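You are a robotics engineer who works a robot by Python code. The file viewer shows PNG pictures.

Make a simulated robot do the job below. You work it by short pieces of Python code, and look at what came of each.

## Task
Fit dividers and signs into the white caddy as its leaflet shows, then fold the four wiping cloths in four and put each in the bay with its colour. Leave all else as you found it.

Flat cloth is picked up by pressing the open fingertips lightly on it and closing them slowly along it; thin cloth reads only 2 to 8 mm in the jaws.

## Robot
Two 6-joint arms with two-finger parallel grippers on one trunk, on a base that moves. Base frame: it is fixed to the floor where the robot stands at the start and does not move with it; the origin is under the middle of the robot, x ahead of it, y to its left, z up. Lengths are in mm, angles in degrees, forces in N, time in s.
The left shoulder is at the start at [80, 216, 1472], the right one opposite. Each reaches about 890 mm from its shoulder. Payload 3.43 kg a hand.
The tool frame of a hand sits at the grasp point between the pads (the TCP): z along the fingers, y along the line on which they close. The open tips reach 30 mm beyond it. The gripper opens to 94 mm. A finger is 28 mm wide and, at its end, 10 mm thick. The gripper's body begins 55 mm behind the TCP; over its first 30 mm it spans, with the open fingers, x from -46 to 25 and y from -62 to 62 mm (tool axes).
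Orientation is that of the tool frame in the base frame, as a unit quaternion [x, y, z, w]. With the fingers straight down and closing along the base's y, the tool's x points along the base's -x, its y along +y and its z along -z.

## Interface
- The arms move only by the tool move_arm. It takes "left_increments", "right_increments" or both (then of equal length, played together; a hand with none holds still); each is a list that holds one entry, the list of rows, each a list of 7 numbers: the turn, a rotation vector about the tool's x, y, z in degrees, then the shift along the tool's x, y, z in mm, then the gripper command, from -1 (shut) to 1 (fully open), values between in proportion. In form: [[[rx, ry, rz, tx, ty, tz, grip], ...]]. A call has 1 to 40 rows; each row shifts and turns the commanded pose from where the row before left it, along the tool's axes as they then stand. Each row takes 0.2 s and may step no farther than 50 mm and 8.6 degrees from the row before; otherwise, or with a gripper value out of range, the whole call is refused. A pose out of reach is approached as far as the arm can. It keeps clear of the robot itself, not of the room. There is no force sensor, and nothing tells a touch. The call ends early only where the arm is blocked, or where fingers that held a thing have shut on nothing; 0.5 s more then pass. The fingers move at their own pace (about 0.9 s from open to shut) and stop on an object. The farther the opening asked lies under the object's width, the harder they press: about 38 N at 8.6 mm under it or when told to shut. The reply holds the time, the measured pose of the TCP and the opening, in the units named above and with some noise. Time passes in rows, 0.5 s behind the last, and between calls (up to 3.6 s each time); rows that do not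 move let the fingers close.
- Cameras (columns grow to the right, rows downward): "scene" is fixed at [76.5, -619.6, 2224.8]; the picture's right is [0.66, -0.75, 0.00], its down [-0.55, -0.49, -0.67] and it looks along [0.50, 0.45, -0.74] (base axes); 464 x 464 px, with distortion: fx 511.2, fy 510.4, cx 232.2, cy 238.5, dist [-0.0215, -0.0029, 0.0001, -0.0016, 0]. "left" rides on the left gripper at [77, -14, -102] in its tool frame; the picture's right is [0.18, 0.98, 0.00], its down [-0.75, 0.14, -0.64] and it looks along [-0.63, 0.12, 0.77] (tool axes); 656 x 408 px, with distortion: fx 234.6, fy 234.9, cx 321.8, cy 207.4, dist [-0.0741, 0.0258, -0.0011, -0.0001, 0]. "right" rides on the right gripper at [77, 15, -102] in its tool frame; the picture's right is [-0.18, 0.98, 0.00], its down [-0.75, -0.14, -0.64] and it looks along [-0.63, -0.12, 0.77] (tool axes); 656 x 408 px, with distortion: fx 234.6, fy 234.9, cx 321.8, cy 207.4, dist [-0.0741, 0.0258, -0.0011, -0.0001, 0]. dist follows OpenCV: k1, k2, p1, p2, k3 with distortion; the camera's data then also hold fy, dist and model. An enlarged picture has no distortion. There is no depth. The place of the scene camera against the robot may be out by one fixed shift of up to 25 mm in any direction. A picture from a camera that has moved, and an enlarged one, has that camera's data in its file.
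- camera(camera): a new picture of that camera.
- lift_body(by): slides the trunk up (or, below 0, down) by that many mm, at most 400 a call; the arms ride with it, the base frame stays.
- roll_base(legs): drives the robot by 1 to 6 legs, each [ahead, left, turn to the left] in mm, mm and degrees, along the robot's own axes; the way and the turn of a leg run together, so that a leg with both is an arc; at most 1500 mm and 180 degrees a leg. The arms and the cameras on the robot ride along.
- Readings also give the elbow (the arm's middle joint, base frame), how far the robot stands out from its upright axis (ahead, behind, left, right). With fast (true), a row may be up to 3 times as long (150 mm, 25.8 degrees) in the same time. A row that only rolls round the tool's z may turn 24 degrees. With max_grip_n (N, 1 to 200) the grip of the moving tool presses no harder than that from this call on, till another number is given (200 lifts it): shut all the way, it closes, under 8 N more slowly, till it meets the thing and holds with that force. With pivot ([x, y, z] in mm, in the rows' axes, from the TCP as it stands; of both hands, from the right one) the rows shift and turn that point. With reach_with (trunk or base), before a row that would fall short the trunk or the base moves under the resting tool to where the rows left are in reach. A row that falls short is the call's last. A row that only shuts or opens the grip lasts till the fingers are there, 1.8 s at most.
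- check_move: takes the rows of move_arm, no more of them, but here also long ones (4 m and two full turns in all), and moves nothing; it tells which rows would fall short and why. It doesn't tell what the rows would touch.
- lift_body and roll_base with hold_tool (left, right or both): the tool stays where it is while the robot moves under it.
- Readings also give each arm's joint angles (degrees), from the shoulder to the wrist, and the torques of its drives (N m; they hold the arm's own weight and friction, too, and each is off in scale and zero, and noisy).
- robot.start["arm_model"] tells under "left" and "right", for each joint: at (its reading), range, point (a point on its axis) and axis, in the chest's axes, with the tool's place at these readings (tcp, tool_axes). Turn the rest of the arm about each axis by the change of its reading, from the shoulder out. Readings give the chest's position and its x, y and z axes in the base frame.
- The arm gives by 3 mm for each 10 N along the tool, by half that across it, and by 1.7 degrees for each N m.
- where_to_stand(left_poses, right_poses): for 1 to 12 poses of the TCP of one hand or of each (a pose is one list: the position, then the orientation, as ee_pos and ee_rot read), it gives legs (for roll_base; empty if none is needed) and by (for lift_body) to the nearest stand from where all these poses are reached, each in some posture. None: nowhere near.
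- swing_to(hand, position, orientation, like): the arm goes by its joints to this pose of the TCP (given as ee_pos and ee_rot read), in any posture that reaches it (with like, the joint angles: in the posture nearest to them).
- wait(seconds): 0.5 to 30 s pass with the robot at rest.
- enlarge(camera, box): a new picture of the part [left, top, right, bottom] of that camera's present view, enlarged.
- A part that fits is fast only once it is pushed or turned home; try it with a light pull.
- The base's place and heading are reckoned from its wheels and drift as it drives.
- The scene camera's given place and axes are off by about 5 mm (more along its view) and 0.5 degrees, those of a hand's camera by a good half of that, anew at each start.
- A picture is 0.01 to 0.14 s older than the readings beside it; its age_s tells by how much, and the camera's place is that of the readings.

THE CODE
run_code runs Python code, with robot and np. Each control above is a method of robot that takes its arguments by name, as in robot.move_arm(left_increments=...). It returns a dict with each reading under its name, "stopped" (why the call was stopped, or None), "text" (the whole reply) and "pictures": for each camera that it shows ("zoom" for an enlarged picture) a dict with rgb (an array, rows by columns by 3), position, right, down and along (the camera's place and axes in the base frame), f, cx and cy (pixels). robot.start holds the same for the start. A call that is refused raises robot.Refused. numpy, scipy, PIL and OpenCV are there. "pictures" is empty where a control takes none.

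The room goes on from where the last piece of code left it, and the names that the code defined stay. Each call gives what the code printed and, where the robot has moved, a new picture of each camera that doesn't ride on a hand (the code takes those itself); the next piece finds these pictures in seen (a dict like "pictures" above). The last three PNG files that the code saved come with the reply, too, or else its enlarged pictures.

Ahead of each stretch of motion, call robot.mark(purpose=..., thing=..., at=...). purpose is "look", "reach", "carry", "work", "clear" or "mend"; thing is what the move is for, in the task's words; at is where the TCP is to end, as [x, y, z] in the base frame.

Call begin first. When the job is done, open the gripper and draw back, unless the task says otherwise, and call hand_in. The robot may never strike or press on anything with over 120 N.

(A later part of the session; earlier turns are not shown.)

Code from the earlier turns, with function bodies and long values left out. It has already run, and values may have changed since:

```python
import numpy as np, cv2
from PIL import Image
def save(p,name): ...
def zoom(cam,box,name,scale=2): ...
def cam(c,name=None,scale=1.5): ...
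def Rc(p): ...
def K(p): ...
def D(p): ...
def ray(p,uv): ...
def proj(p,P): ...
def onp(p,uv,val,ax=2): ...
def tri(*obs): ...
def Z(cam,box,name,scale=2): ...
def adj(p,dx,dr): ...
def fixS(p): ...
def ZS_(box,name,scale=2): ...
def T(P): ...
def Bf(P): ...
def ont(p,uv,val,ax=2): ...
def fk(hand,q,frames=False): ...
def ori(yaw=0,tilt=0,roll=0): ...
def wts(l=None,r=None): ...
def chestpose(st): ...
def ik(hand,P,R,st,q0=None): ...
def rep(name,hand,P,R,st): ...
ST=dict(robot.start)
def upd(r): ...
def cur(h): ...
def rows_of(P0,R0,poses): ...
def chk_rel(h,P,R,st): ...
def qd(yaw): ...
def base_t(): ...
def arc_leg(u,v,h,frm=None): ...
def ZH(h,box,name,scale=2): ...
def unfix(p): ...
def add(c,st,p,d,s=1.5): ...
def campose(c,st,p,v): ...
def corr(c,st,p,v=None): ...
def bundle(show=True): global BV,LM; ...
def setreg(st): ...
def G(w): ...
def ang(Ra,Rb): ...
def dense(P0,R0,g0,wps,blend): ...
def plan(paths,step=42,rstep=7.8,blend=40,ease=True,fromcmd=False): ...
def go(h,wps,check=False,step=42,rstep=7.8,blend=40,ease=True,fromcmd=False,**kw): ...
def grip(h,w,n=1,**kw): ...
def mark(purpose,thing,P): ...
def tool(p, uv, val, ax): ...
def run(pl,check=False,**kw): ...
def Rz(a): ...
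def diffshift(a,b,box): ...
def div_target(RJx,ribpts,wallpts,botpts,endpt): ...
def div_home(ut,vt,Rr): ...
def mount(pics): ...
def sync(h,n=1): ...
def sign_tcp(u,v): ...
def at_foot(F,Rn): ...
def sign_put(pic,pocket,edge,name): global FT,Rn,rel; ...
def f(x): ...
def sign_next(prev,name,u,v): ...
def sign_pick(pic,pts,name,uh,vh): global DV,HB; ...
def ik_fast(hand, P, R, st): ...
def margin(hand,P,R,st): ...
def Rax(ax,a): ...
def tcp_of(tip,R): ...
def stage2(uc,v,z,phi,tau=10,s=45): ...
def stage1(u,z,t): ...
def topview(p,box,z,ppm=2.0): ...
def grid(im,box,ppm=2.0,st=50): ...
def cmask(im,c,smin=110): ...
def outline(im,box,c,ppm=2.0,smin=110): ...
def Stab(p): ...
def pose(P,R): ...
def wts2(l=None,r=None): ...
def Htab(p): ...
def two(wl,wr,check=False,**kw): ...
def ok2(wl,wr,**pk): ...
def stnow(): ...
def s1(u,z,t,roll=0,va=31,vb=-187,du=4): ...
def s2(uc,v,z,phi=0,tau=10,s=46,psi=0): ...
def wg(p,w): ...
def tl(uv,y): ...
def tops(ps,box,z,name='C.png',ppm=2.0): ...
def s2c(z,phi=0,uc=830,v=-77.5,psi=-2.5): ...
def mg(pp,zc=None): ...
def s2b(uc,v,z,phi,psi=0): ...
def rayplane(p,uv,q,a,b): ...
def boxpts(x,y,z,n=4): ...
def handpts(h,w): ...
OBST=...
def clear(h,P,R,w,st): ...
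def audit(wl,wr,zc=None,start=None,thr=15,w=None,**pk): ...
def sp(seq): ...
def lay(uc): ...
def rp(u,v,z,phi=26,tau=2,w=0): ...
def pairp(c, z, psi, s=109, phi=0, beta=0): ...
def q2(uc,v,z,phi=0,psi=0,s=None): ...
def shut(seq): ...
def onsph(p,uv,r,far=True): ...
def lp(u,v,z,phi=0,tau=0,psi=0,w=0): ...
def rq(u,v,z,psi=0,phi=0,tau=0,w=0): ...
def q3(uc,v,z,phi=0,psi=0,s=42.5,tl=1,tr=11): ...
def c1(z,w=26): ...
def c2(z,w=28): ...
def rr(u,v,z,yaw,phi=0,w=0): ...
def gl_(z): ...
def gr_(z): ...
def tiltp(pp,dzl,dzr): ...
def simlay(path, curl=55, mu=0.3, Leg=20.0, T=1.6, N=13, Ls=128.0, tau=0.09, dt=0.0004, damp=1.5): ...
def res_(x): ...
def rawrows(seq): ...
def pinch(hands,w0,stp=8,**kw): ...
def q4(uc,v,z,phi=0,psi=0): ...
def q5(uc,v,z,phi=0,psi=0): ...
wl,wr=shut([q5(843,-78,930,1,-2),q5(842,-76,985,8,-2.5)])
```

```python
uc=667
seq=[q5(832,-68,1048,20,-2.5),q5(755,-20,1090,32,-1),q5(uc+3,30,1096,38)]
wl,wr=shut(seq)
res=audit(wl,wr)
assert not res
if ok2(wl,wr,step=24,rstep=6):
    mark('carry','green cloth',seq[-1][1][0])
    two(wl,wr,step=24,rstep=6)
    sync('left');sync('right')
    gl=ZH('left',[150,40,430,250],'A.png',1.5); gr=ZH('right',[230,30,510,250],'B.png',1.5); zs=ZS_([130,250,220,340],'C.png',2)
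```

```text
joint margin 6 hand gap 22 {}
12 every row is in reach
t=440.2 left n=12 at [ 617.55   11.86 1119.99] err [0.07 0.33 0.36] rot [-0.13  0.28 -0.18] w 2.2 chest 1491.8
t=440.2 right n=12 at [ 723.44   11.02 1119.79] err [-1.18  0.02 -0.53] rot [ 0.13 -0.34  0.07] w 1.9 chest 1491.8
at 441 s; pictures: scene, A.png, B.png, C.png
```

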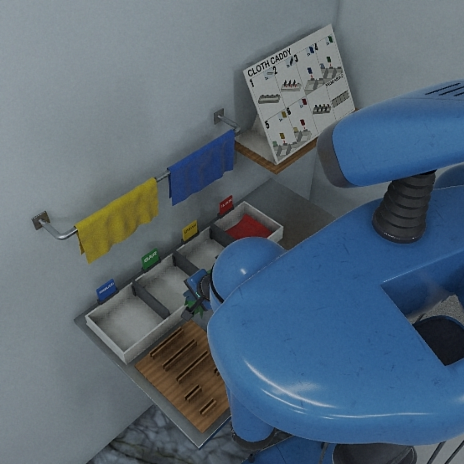

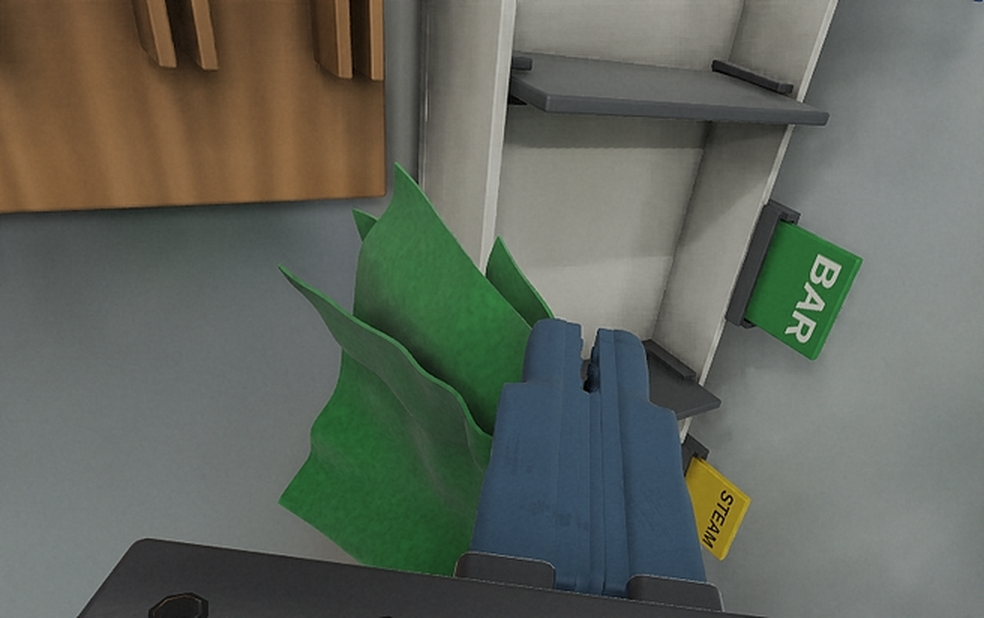

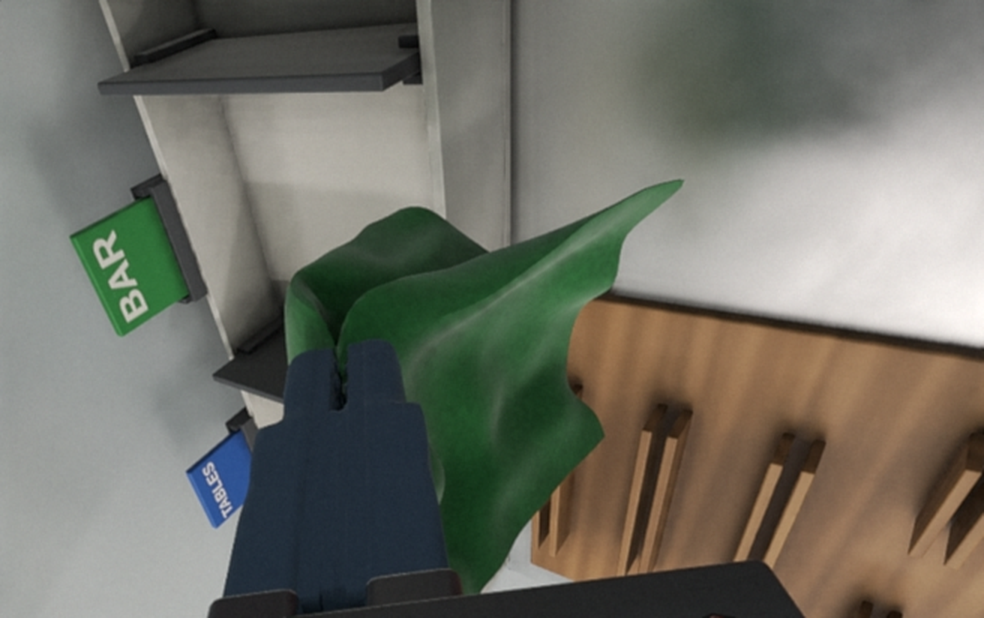

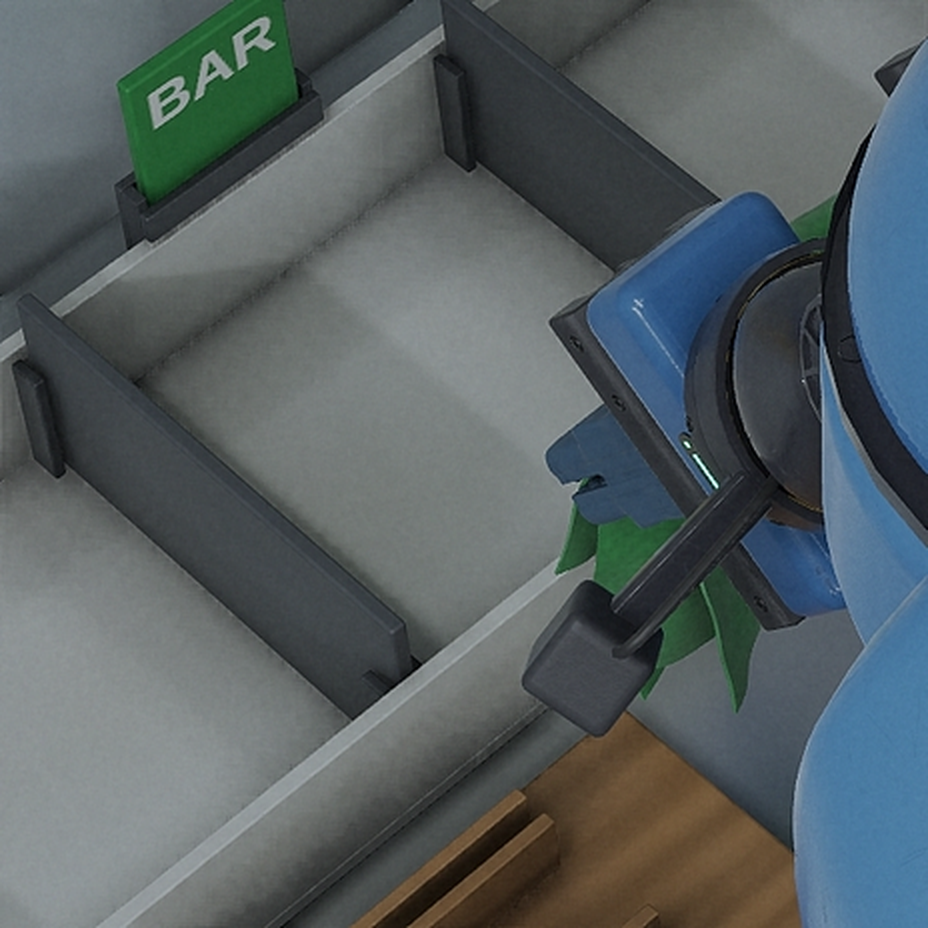

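```python
import inspect
print(cur('left'),cur('right'))
```

```text
(array([ 618. ,   11.4, 1120.7]), array([[-1. ,  0. ,  0. ],
       [ 0. ,  0.8,  0.6],
       [-0. ,  0.6, -0.8]])) (array([ 723.2,   10.3, 1120. ]), array([[ 1. ,  0. , -0.1],
       [ 0.1, -0.8,  0.6],
       [-0.1, -0.6, -0.8]]))
at 441 s; pictures: none, as the robot has not moved
```

```python
pS=ZS_([100,100,400,400],'A.png',2)
pL=ZH('left',[0,0,656,408],'B.png',1.5)
pR=ZH('right',[0,0,656,408],'C.png',1.5)
print(pS['rgb'].shape,pL['rgb'].shape)
```

```text
(928, 928, 3) (618, 984, 3)
at 441 s; pictures: A.png, B.png, C.png
```

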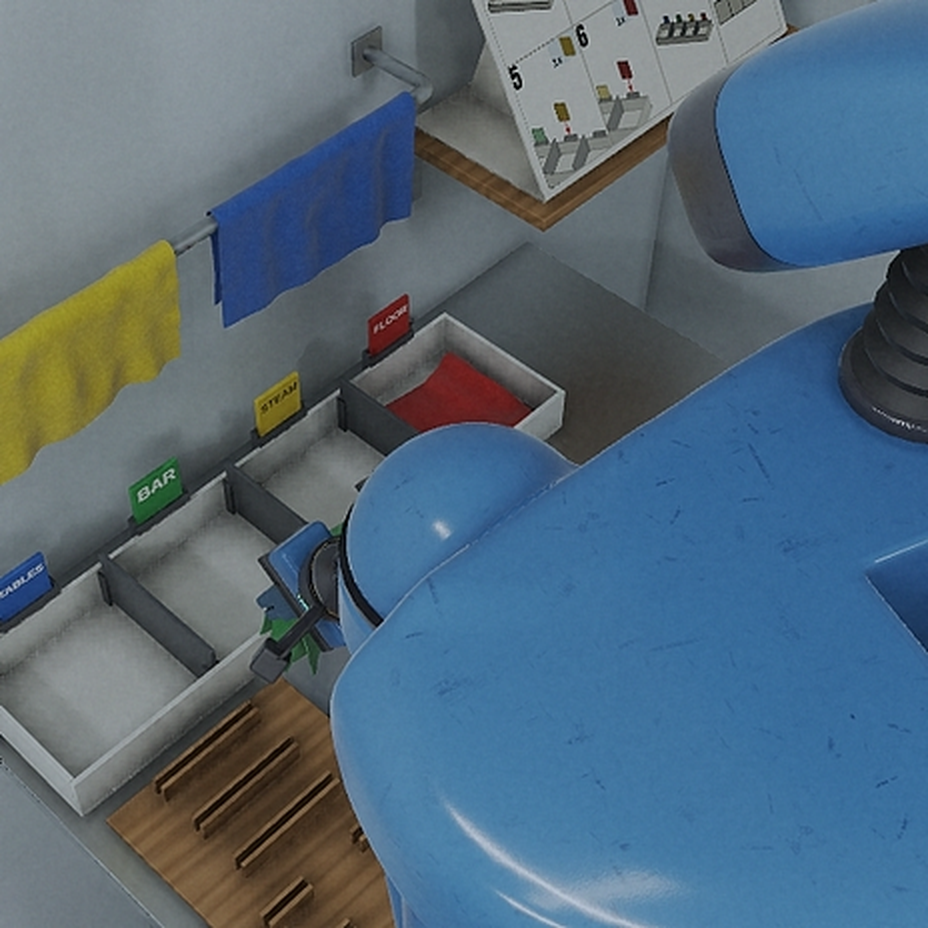

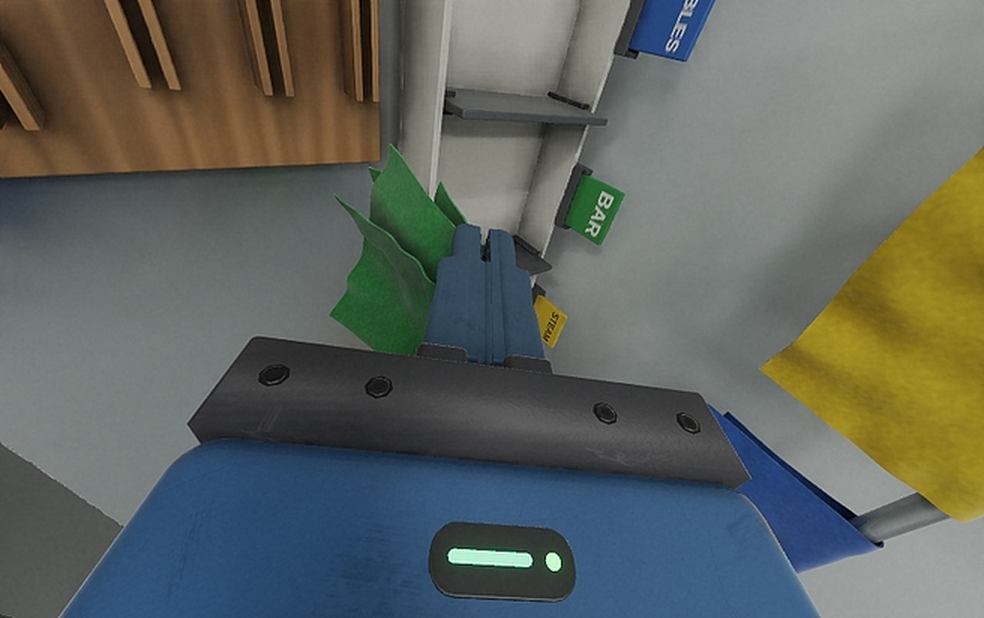

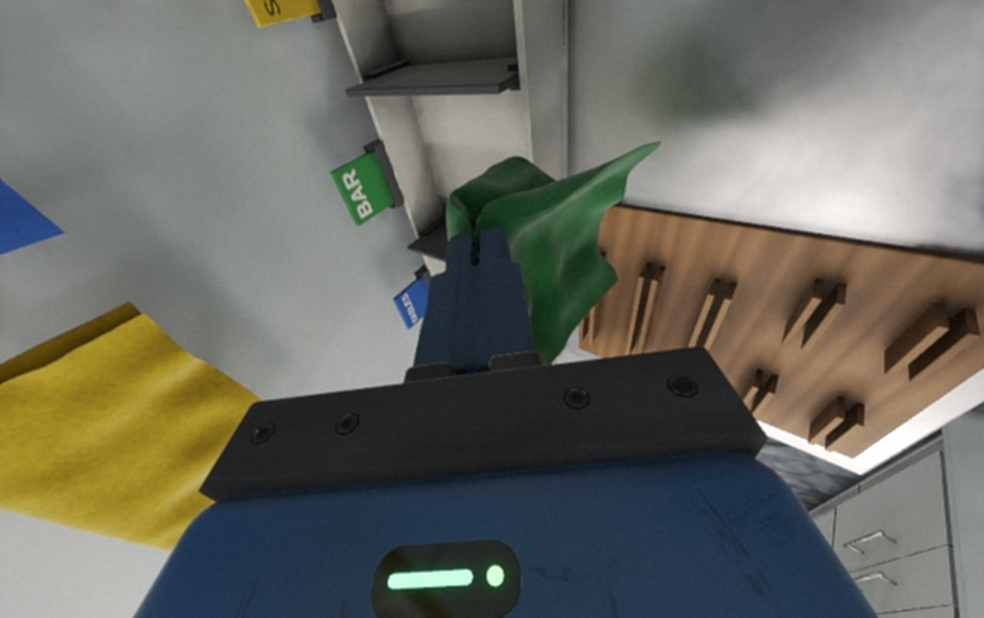

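```python
pS=ZS_([170,265,235,330],'A.png',2)
pL=ZH('left',[200,80,360,240],'B.png',2)
pR=ZH('right',[285,80,455,250],'C.png',2)
print(OBST)
```

```text
{'table': (398, 1300, -231, 330, 870, 900), 'wall': (-500, 1700, 322, 400, 0, 2500), 'shelf': (1077, 1450, 116, 330, 1180, 1199), 'leaflet': (1085, 1440, 128, 330, 1199, 1520), 'bracket': (1078, 1102, 318, 330, 1088, 1184), 'rail': (410, 1042, 230, 246, 1306, 1322), 'railL': (408, 426, 230, 330, 1305, 1323), 'railR': (1026, 1044, 230, 330, 1305, 1323), 'front': (415, 1099, 85, 92, 900, 960), 'back': (415, 1099, 262, 269, 900, 960), 'endL': (414, 420, 85, 269, 900, 960), 'endR': (1093, 1099, 85, 269, 900, 960), 'floor': (415, 1099, 85, 269, 900, 906), 'rack': (427, 648, -212, 70, 900, 931), 'ycloth': (455, 705, 220, 252, 1188, 1326), 'bcloth': (745, 1005, 218, 252, 1186, 1326), 'div1': (584.8, 591.8, 91, 263, 900, 982), 'div2': (753.0, 760.0, 91, 263, 900, 982), 'div3': (921.2, 928.2, 91, 263, 900, 982), 'sign1': (473, 535, 268, 280, 960, 1025), 'sign2': (641.2, 703.2, 268, 280, 960, 1025), 'sign3': (809.4, 871.4, 268, 280, 960, 1025), 'sign4': (977.5, 1039.5, 268, 280, 960, 1025)}
at 441 s; pictures: A.png, B.png, C.png
```

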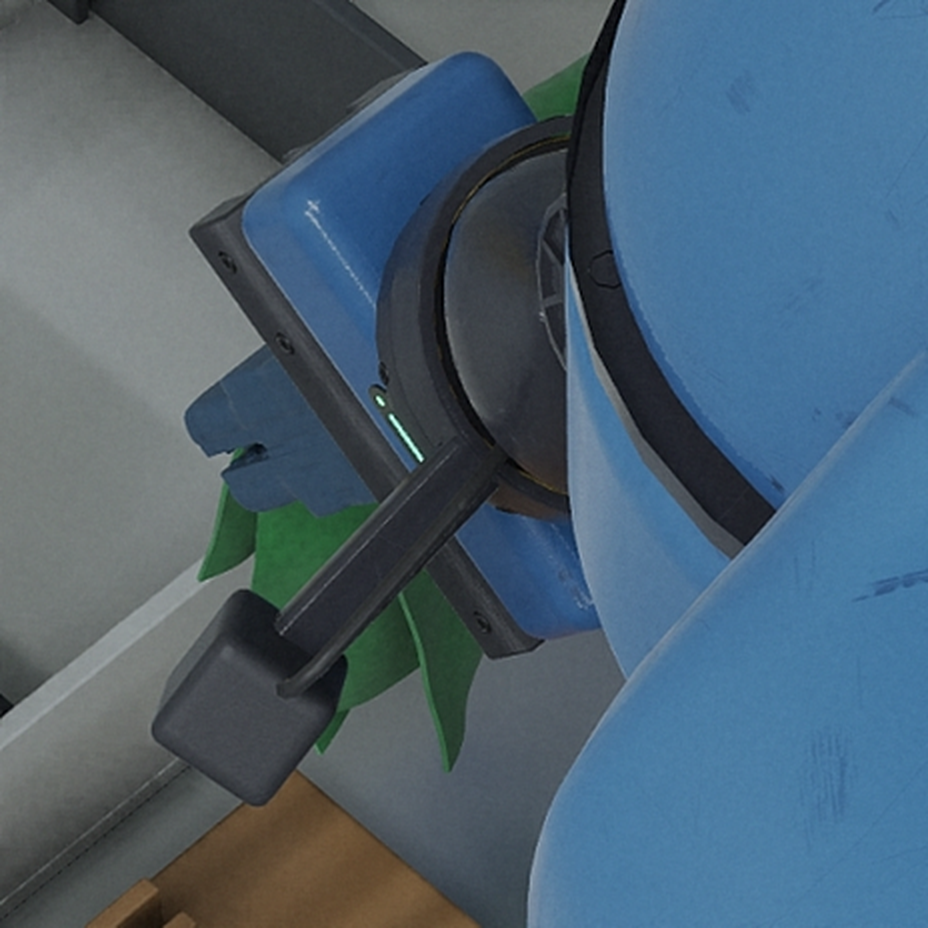

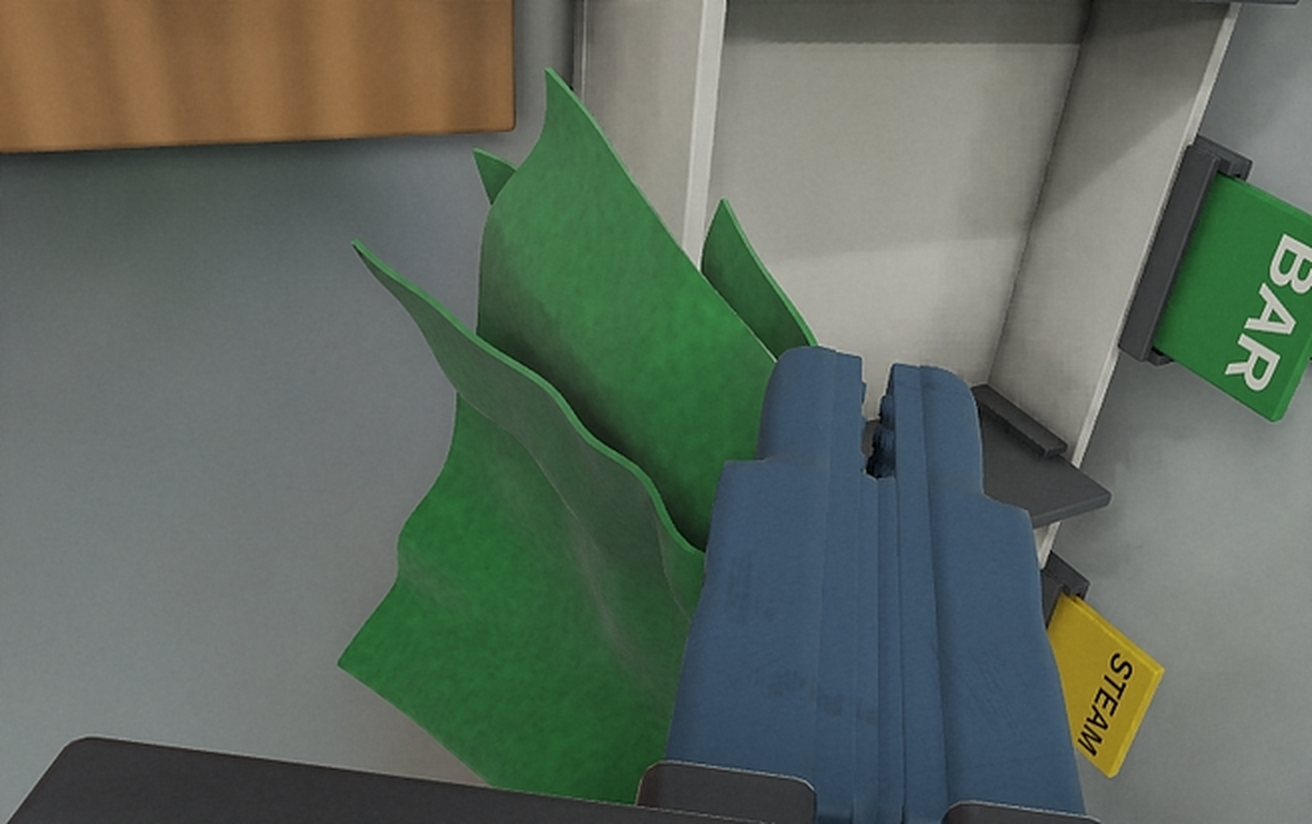

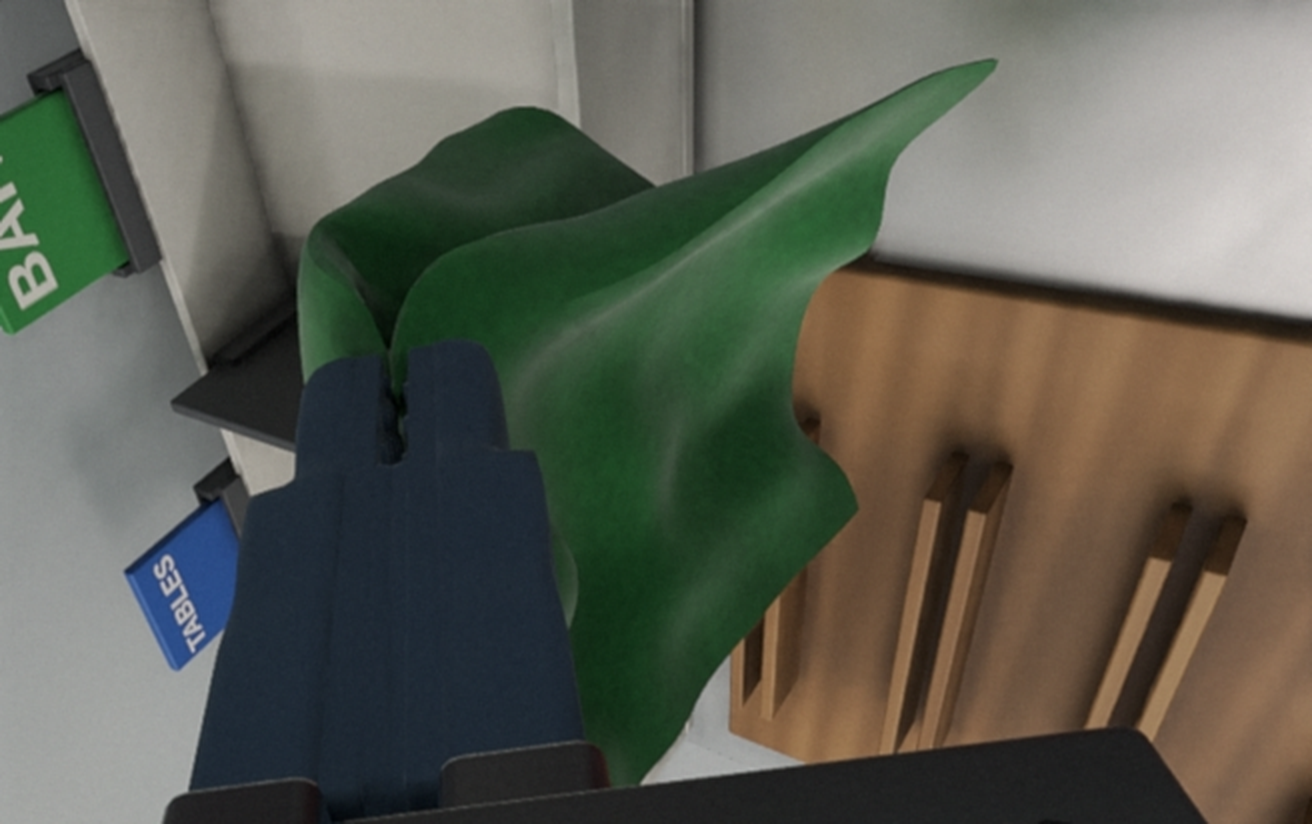

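```python
S_=corr('S',0,pS); L_=Htab(pL); R_=Htab(pR)
print('outer near corner',tri((S_,(449,770)),(L_,(355,243))),tri((S_,(449,770)),(R_,(857,510))),tri((L_,(355,243)),(R_,(857,510))))
print('far outer',tri((S_,(201,579)),(L_,(723,200))))
print('corner3',tri((S_,(322,752)),(L_,(474,150))),tri((S_,(322,752)),(L_,(549,68))))
print('spine near',tri((L_,(339,662)),(R_,(996,61))))
for ph in (10,15,20,25):
  for zc in (1491.8,1440):
    seq=[q5(667,85,1066,38),q5(667,140,1028,35),q5(667,195,988,30),q5(667,234,955,max(ph,24)),q5(667,230,922,ph)]
    print(ph,zc,end=' '); audit(*shut(seq),zc=zc)
```

```text
outer near corner (array([636. ,   5.1, 981. ]), [0.3, 0.3]) (array([634. ,   3.2, 986.6]), [0.8, 0.8]) (array([633.4,   3.8, 986.2]), [0.4, 0.4])
far outer (array([ 608.2,   42.7, 1039.2]), [0.6, 0.6])
corner3 (array([623.5,  30.1, 974.8]), [0.6, 0.6]) (array([ 575.3,  -19.6, 1087.8]), [9.5, 9.5])
spine near (array([730.1,  -8.3, 982.7]), [0.3, 0.3])
10 1491.8 joint margin -99 hand gap 19 {('left', 'div1'): (8, 4.7), ('right', 'bcloth'): (-2, 5.0), ('left', 'ycloth'): (0, 5.0), ('left', 'sign2'): (5, 5.0), ('right', 'sign2'): (2, 5.0), ('right', 'ycloth'): (12, 5.0), ('right', 'div2'): (13, 5.0), ('left', 'floor'): (14, 5.0), ('right', 'floor'): (14, 5.0)}
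10 1440 joint margin -99 hand gap 19 {('left', 'div1'): (8, 4.7), ('right', 'bcloth'): (-2, 5.0), ('left', 'ycloth'): (0, 5.0), ('left', 'sign2'): (5, 5.0), ('right', 'sign2'): (2, 5.0), ('right', 'ycloth'): (12, 5.0), ('right', 'div2'): (13, 5.0), ('left', 'floor'): (14, 5.0), ('right', 'floor'): (14, 5.0)}
15 1491.8 joint margin -99 hand gap 19 {('left', 'div1'): (8, 4.6), ('left', 'sign2'): (11, 5.0), ('right', 'div2'): (7, 5.0), ('right', 'sign2'): (10, 5.0), ('left', 'floor'): (12, 5.0), ('right', 'floor'): (12, 5.0)}
15 1440 joint margin -99 hand gap 19 {('left', 'div1'): (8, 4.6), ('left', 'sign2'): (11, 5.0), ('right', 'div2'): (7, 5.0), ('right', 'sign2'): (10, 5.0), ('left', 'floor'): (12, 5.0), ('right', 'floor'): (12, 5.0)}
20 1491.8 joint margin -99 hand gap 19 {('left', 'div1'): (2, 5.0), ('right', 'div2'): (2, 5.0), ('left', 'floor'): (11, 5.0), ('right', 'floor'): (11, 5.0)}
20 1440 joint margin -99 hand gap 19 {('left', 'div1'): (2, 5.0), ('right', 'div2'): (2, 5.0), ('left', 'floor'): (11, 5.0), ('right', 'floor'): (11, 5.0)}
25 1491.8 joint margin -99 hand gap 19 {('left', 'div1'): (-3, 5.0), ('right', 'div2'): (2, 5.0), ('left', 'floor'): (10, 5.0), ('right', 'floor'): (10, 5.0)}
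25 1440 joint margin -99 hand gap 19 {('left', 'div1'): (-3, 5.0), ('right', 'div2'): (2, 5.0), ('left', 'floor'): (10, 5.0), ('right', 'floor'): (10, 5.0)}
at 441 s; pictures: none, as the robot has not moved
```

```python
for zc in (1491.8,1440,1400,1370,1340,1310):
    st=(*base_t(),zc); print(zc,end=': ')
    for p in [(667,70,1090,10),(667,140,1028,15),(667,195,988,17),(667,234,955,20),(667,228,922,15),(667,228,922,18)]:
        a,b=q5(*p); print((round(margin('left',*a,st)),round(margin('right',*b,st))),end=' ')
    print()
```

```text
1491.8: (-6, 7) (13, 28) (24, 2) (36, -99) (37, -99) (39, -99) 
1440: (-16, 0) (4, 20) (16, 12) (27, -99) (28, -99) (30, -99) 
1400: (-23, -6) (-3, 14) (9, 19) (20, 0) (21, -99) (24, -99) 
1370: (-28, -9) (-8, 10) (5, 23) (16, 5) (16, -99) (19, -1) 
1340: (-33, -13) (-13, 7) (0, 22) (11, 9) (12, -1) (14, 4) 
1310: (-38, -16) (-18, 3) (-5, 18) (7, 13) (7, 3) (9, 8)
at 441 s; pictures: none, as the robot has not moved
```

```python
def pl_(p,a,b):
    n=np.cross(ray(p,a)[1],ray(p,b)[1]); return n/np.linalg.norm(n)
d=np.cross(pl_(S_,(201,579),(253,555)),pl_(L_,(723,200),(705,245))); print('hem dir',(d/np.linalg.norm(d)).round(2))
d=np.cross(pl_(S_,(201,579),(225,487)),pl_(L_,(723,200),(815,345))); print('side dir',(d/np.linalg.norm(d)).round(2))
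# near outer side edge by stereo L-R
EL=np.array([(355,243),(420,290),(480,340),(545,385),(590,440),(640,470),(670,525),(705,552)],float)
ER=np.array([(857,510),(800,570),(740,640),(700,690),(680,740),(640,785)],float)
ES=np.array([(449,770),(440,735),(425,680),(413,630),(400,595)],float)
def dens(E,n=40): 
    t=np.linspace(0,len(E)-1,n*len(E)); return np.c_[np.interp(t,range(len(E)),E[:,0]),np.interp(t,range(len(E)),E[:,1])]
for e in EL:
    o=[]
    for P_,E in((R_,ER),(S_,ES)):
        c=[tri((L_,e),(P_,x)) for x in dens(E,15)]; b=min(c,key=lambda r:r[1][0]); o.append((b[0].round(),b[1][0]))
    print(e,o)
for p in [(667,70,1092,8),(667,75,1080,8),(667,80,1075,5)]:
    print(p,end=' '); ok2(*shut([q5(*p)])); audit(*shut([q5(*p)]))
print({k:v for k,v in ST.items() if 'stand' in k or 'elbow' in k or 'joint' in k})
```

```text
hem dir [ 0.9  0.  -0.4]
side dir [0.4 0.  0.9]
[355. 243.] [(array([633.,   4., 986.]), 0.4), (array([636.,   5., 981.]), 0.3)]
[420. 290.] [(array([ 633.,    7., 1006.]), 0.0), (array([637.,  10., 998.]), 0.1)]
[480. 340.] [(array([ 633.,    9., 1025.]), 0.1), (array([ 635.,   10., 1022.]), 0.1)]
[545. 385.] [(array([ 631.,   11., 1044.]), 0.0), (array([ 632.,   11., 1042.]), 0.8)]
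[590. 440.] [(array([ 630.,    9., 1062.]), 0.1), (array([ 616.,   -5., 1079.]), 4.2)]
[640. 470.] [(array([ 629.,   11., 1073.]), 0.0), (array([ 605.,  -15., 1103.]), 6.8)]
[670. 525.] [(array([ 634.,   11., 1079.]), 1.8), (array([ 595.,  -26., 1125.]), 7.7)]
[705. 552.] [(array([ 636.,   12., 1082.]), 4.4), (array([ 589.,  -32., 1137.]), 8.6)]
(667, 70, 1092, 8) 5 left hand would fall short: row 4, 5 (row 4: joint 5 at its end (1 is at the shoulder); short by 9.0 mm and 5.0 degrees; no clear posture reaches the last pose from here; it does with the base -200.0 mm ahead and 0.0 to the left; it does with the tool turned by [15.0, -1.0, 0.0] degrees about the base axes; with reach_with the robot looks for a place from which the rows are in reach)
joint margin -8 hand gap 19 {}
(667, 75, 1080, 8) 5 left hand would fall short: row 4, 5 (row 4: joint 5 at its end (1 is at the shoulder); short by 6.0 mm and 3.0 degrees; no clear posture reaches the last pose from here; it does with the base -100.0 mm ahead and 0.0 to the left; it does with the tool turned by [11.0, 10.0, 2.0] degrees about the base axes; with reach_with the robot looks for a place from which the rows are in reach)
joint margin -6 hand gap 19 {}
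(667, 80, 1075, 5) 6 left hand would fall short: row 5, 6 (row 5: joint 5 at its end (1 is at the shoulder); short by 11.0 mm and 6.0 degrees; no clear posture reaches the last pose from here; it does with the base -100.0 mm ahead and 0.0 to the left; it does with the tool turned by [11.0, 10.0, 1.0] degrees about the base axes; with reach_with the robot looks for a place from which the rows are in reach)
joint margin -7 hand gap 19 {}
{'left_joint angles': [-11.9, -13.8, 0.0, 138.6, -19.0, -91.3, -63.4], 'left_joint torques': [-0.36, 5.35, -0.25, 7.92, -0.66, 0.37, 0.05], 'left_elbow': [450.0, -375.0, 1131.0], 'right_joint angles': [-44.4, 9.1, 0.0, 113.8, -9.3, -85.5, -71.5], 'right_joint torques': [0.22, 12.49, -0.2, 8.37, -0.04, 0.81, -0.08], 'right_elbow': [840.0, -426.0, 1140.0], 'stands out': [490.0, 380.0, 360.0, 360.0], "right joints allow a turn about the tool's z of": [150.0, -100.0], "left joints allow a turn about the tool's z of": [100.0, -230.0]}
at 441 s; pictures: scene
```

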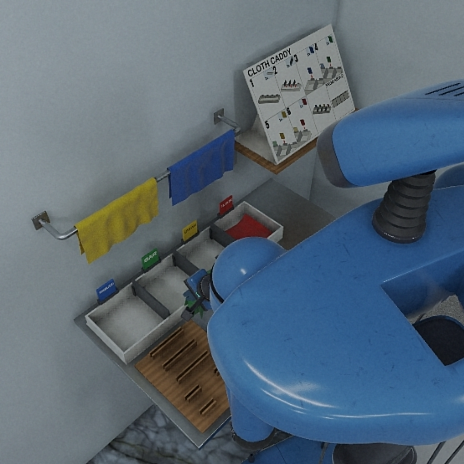

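```python
import os,glob
print(sorted([(round(os.path.getmtime(f))%100000,f) for f in glob.glob('*.png')])[-12:])
ks=[k for k,v in globals().items() if isinstance(v,dict) and 'rgb' in v]; print(ks[-40:])
for u in (630,650,680): print(u,onp(R_,(575,590),u,0).round(),onp(R_,(560,540),u,0).round(),onp(R_,(570,630),u,0).round())
for v in (30,45,55): print(v,onp(S_,(524,98),v,1).round(),onp(S_,(585,55),v,1).round())
p1=ZH('right',[310,150,400,260],'A.png',2)
p2=ZS_([195,255,235,295],'B.png',2)
p3=ZH('left',[270,140,370,250],'C.png',2)
```

```text
[(98740, 'parts.png'), (98750, 'l1.png'), (98751, 'l2.png'), (98752, 'l3.png'), (98753, 'L0.png'), (98754, 'R0.png'), (98755, 'S0.png'), (98775, 'ZL.png'), (98776, 'ZR.png'), (98777, 'ZS.png'), (99148, 'R1.png'), (99149, 'L1.png')]
['qb', 'RT5', 'RV5', 'L3', 'R3', 'L4', 'R4', 'L5', 'R5', 'ZB2', 'R6', 'L6', 'ql', 'qL', 'qR', 'Rr', 'R7', 'L7', 'S7', 'pl', 'pr', 'ps', 'pr2', 'pl2', 'gl', 'gr', 'z1', 'z2', 'z3', 'L', 'S_', 'blueL', 'blueR', 'R_', 'z0', 'pS', 'pL', 'pR', 'L_', 'P_']
630 [ 630.   50. 1034.] [ 630.   62. 1021.] [ 630.   44. 1046.]
650 [ 650.   38. 1051.] [ 650.   49. 1039.] [ 650.   33. 1061.]
680 [ 680.   19. 1077.] [ 680.   28. 1067.] [ 680.   15. 1085.]
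30 [ 690.   30. 1128.] [ 706.   30. 1126.]
45 [ 703.   45. 1103.] [ 719.   45. 1101.]
55 [ 712.   55. 1086.] [ 728.   55. 1085.]
at 441 s; pictures: A.png, B.png, C.png
```

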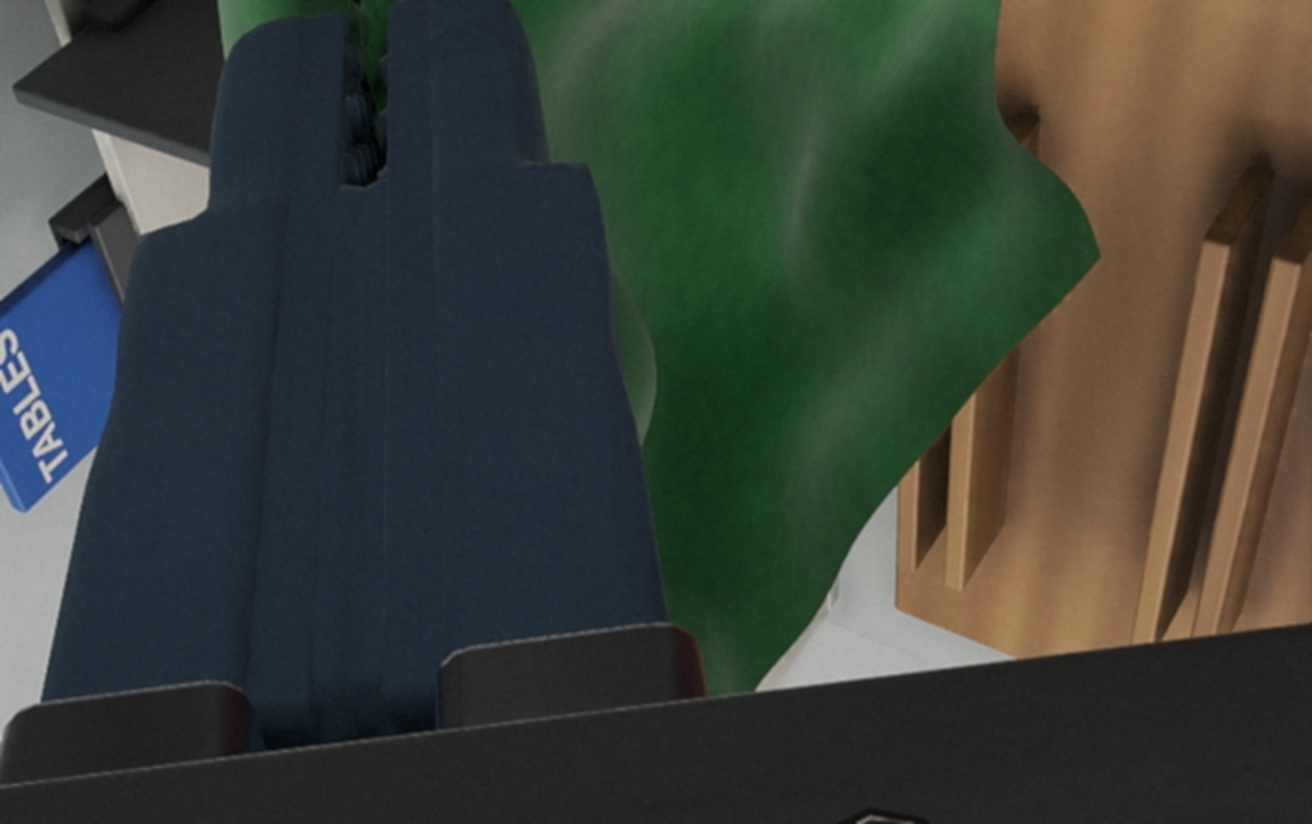

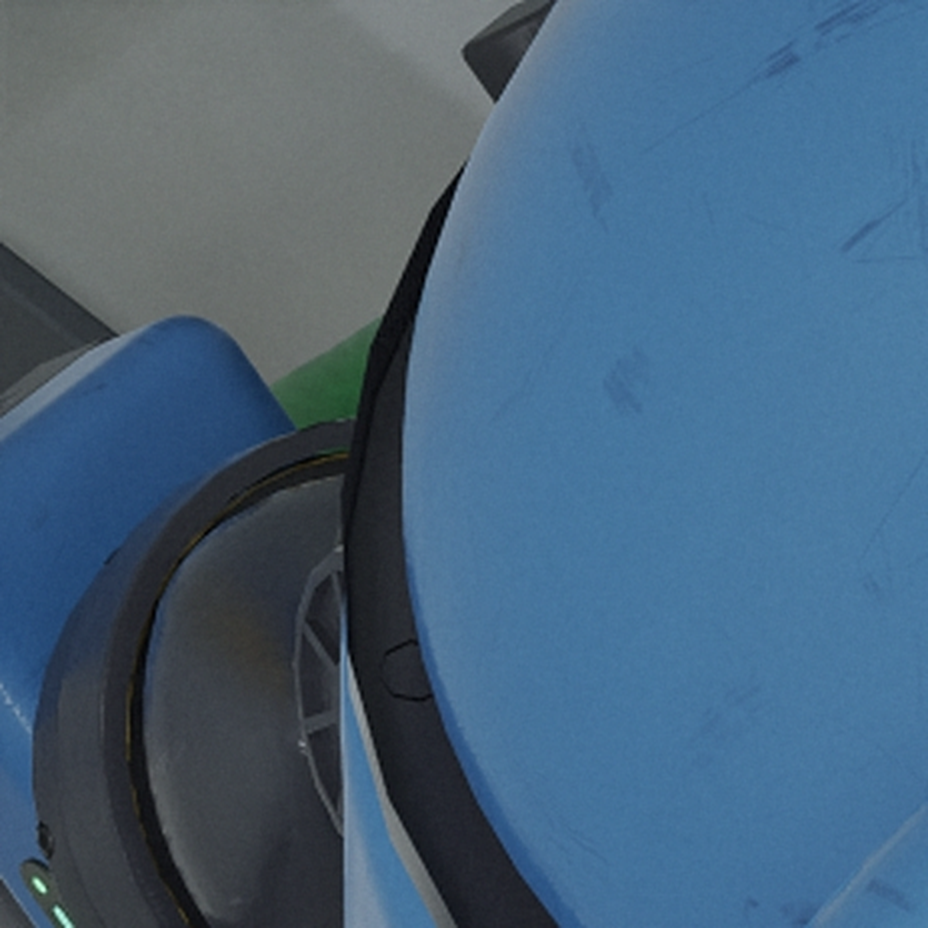

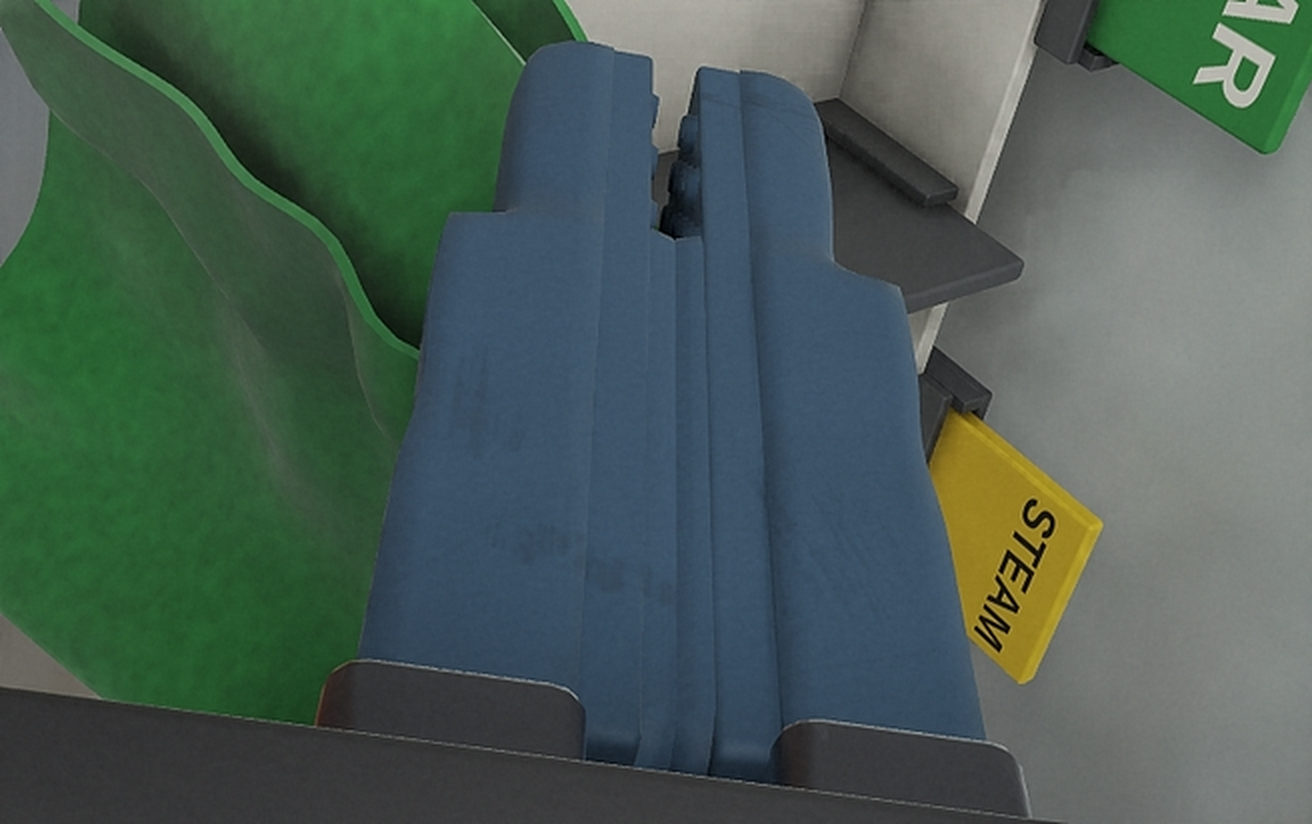

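```python
import time
import matplotlib
```

```text
Traceback (most recent call last):
  File "code193", line 3, in <module>
    import matplotlib
ModuleNotFoundError: No module named 'matplotlib'
at 441 s; pictures: none, as the robot has not moved
```

```python
import time
from PIL import ImageDraw
def bay(path,off=50,**kw):
    x=simlay([(-v,z-6,-ph+off) for v,z,ph in path],Ls=120.,**kw); return np.c_[-x[:,0],x[:,1]+6]
paths={'slow':[(246,1040,50),(240,1030,50),(225,1018,47),(205,1002,43),(182,978,35),(160,955,26),(140,935,16),(122,917,6)],
 'q1':[(248,1045,50),(140,995,30),(116,940,12),(114,926,8),(114,918,6)],
 'q2':[(248,1060,50),(135,975,28),(116,930,10),(114,920,7),(114,918,6)],
 'q3':[(248,1035,50),(130,975,26),(116,930,10),(114,920,7),(114,918,6)],
 'q4':[(248,1045,50),(130,955,25),(116,925,10),(114,920,7),(114,918,6)]}
t0=time.time()
im=Image.new('RGB',(1500,330*2),'white'); d=ImageDraw.Draw(im)
for i,(k,p) in enumerate(paths.items()):
    for j,off in enumerate((50,75)):
        for mu,c in((0.2,'red'),(0.5,'blue')):
            x=bay(p,off,mu=mu,T=0.2*len(p)+0.5)
            d.line([(i*300+(a-60)*1.3,j*330+300-(b-900)*1.3) for a,b in x],fill=c,width=2)
            print(k,off,mu,x[-1].round(),round(x[:,0].max()))
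        d.text((i*300+10,j*330+10),k+' '+str(off),fill='black')
x=bay([(30,1096,38),(30,1096,38)],50,T=0.4); print(x[-1]); x=bay([(30,1096,38),(30,1096,38)],75,T=0.4); print(x[-1])
im.save('A.png'); print(time.time()-t0)
```

```text
slow 50 0.2 [237. 907.] 237
slow 50 0.5 [236. 907.] 236
slow 75 0.2 [219. 907.] 219
slow 75 0.5 [233. 907.] 233
q1 50 0.2 [188. 907.] 188
q1 50 0.5 [199. 907.] 199
q1 75 0.2 [183. 907.] 183
q1 75 0.5 [195. 907.] 195
q2 50 0.2 [195. 907.] 195
q2 50 0.5 [206. 907.] 206
q2 75 0.2 [190. 907.] 190
q2 75 0.5 [203. 907.] 203
q3 50 0.2 [192. 907.] 192
q3 50 0.5 [204. 907.] 204
q3 75 0.2 [187. 907.] 187
q3 75 0.5 [200. 907.] 200
q4 50 0.2 [227. 907.] 227
q4 50 0.5 [222. 907.] 222
q4 75 0.2 [205. 907.] 205
q4 75 0.5 [218. 907.] 218
[ 23.5 977.8]
[ 21.3 978.1]
26.74716567993164
at 441 s; pictures: A.png
```

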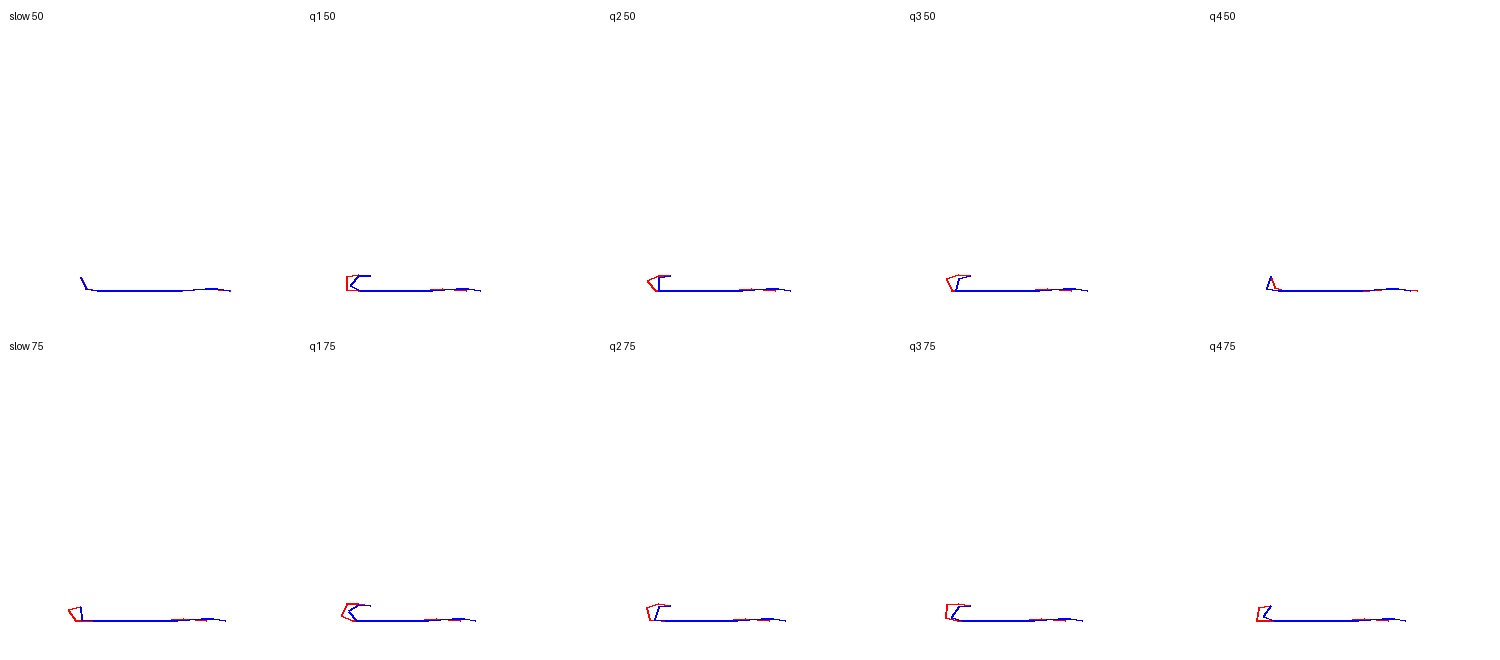

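```python
seq=[q5(667,140,1094,47),q5(667,230,1092,55)]
r_=audit(*shut(seq))
sw=[q5(667,140,966,33),q5(667,123,931,14),q5(667,117,923,9),q5(667,113,918,7)]
r2=audit(*shut(sw),zc=1445,start=q5(667,230,1045,55),blend=0)
if ok2(*shut(seq)) and min([v[0] for v in r_.values()]+[99])>8:
    mark('carry','green cloth',q5(667,113,918,7)[0][0])
    two(*shut(seq),step=36)
    r=upd(robot.lift_body(by=-45)); print(r['stopped'],ST['chest position'],cur('left')[0],cur('right')[0],ST['left_width'],ST['right_width'])
    pL=ZH('left',[160,40,480,240],'B.png',1.5); pR=ZH('right',[200,40,520,240],'C.png',1.5); pS=ZS_([120,200,240,320],'A.png',2)
```

```text
joint margin 9 hand gap 19 {}
joint margin 15 hand gap 22 {('left', 'div1'): (8, 2.0), ('left', 'front'): (-3, 4.0), ('right', 'front'): (-3, 4.0), ('left', 'floor'): (10, 4.0), ('right', 'floor'): (10, 4.0)}
6 every row is in reach
t=442.5 left n=7 at [ 613.24  205.9  1108.19] err [-1.24  0.47 -1.01] rot [-0.06 -0.29  0.03] w 2.2 chest 1491.8
t=442.5 right n=7 at [ 721.52  205.29 1109.59] err [-0.09  0.57 -0.11] rot [-0.15 -0.07 -0.01] w 1.9 chest 1491.8
None [642.5, -496.8, 1446.6] [ 613.8  205.9 1063.7] [ 722.   205.6 1064.7] 2.2 1.9
at 444 s; pictures: scene, B.png, C.png, A.png
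```

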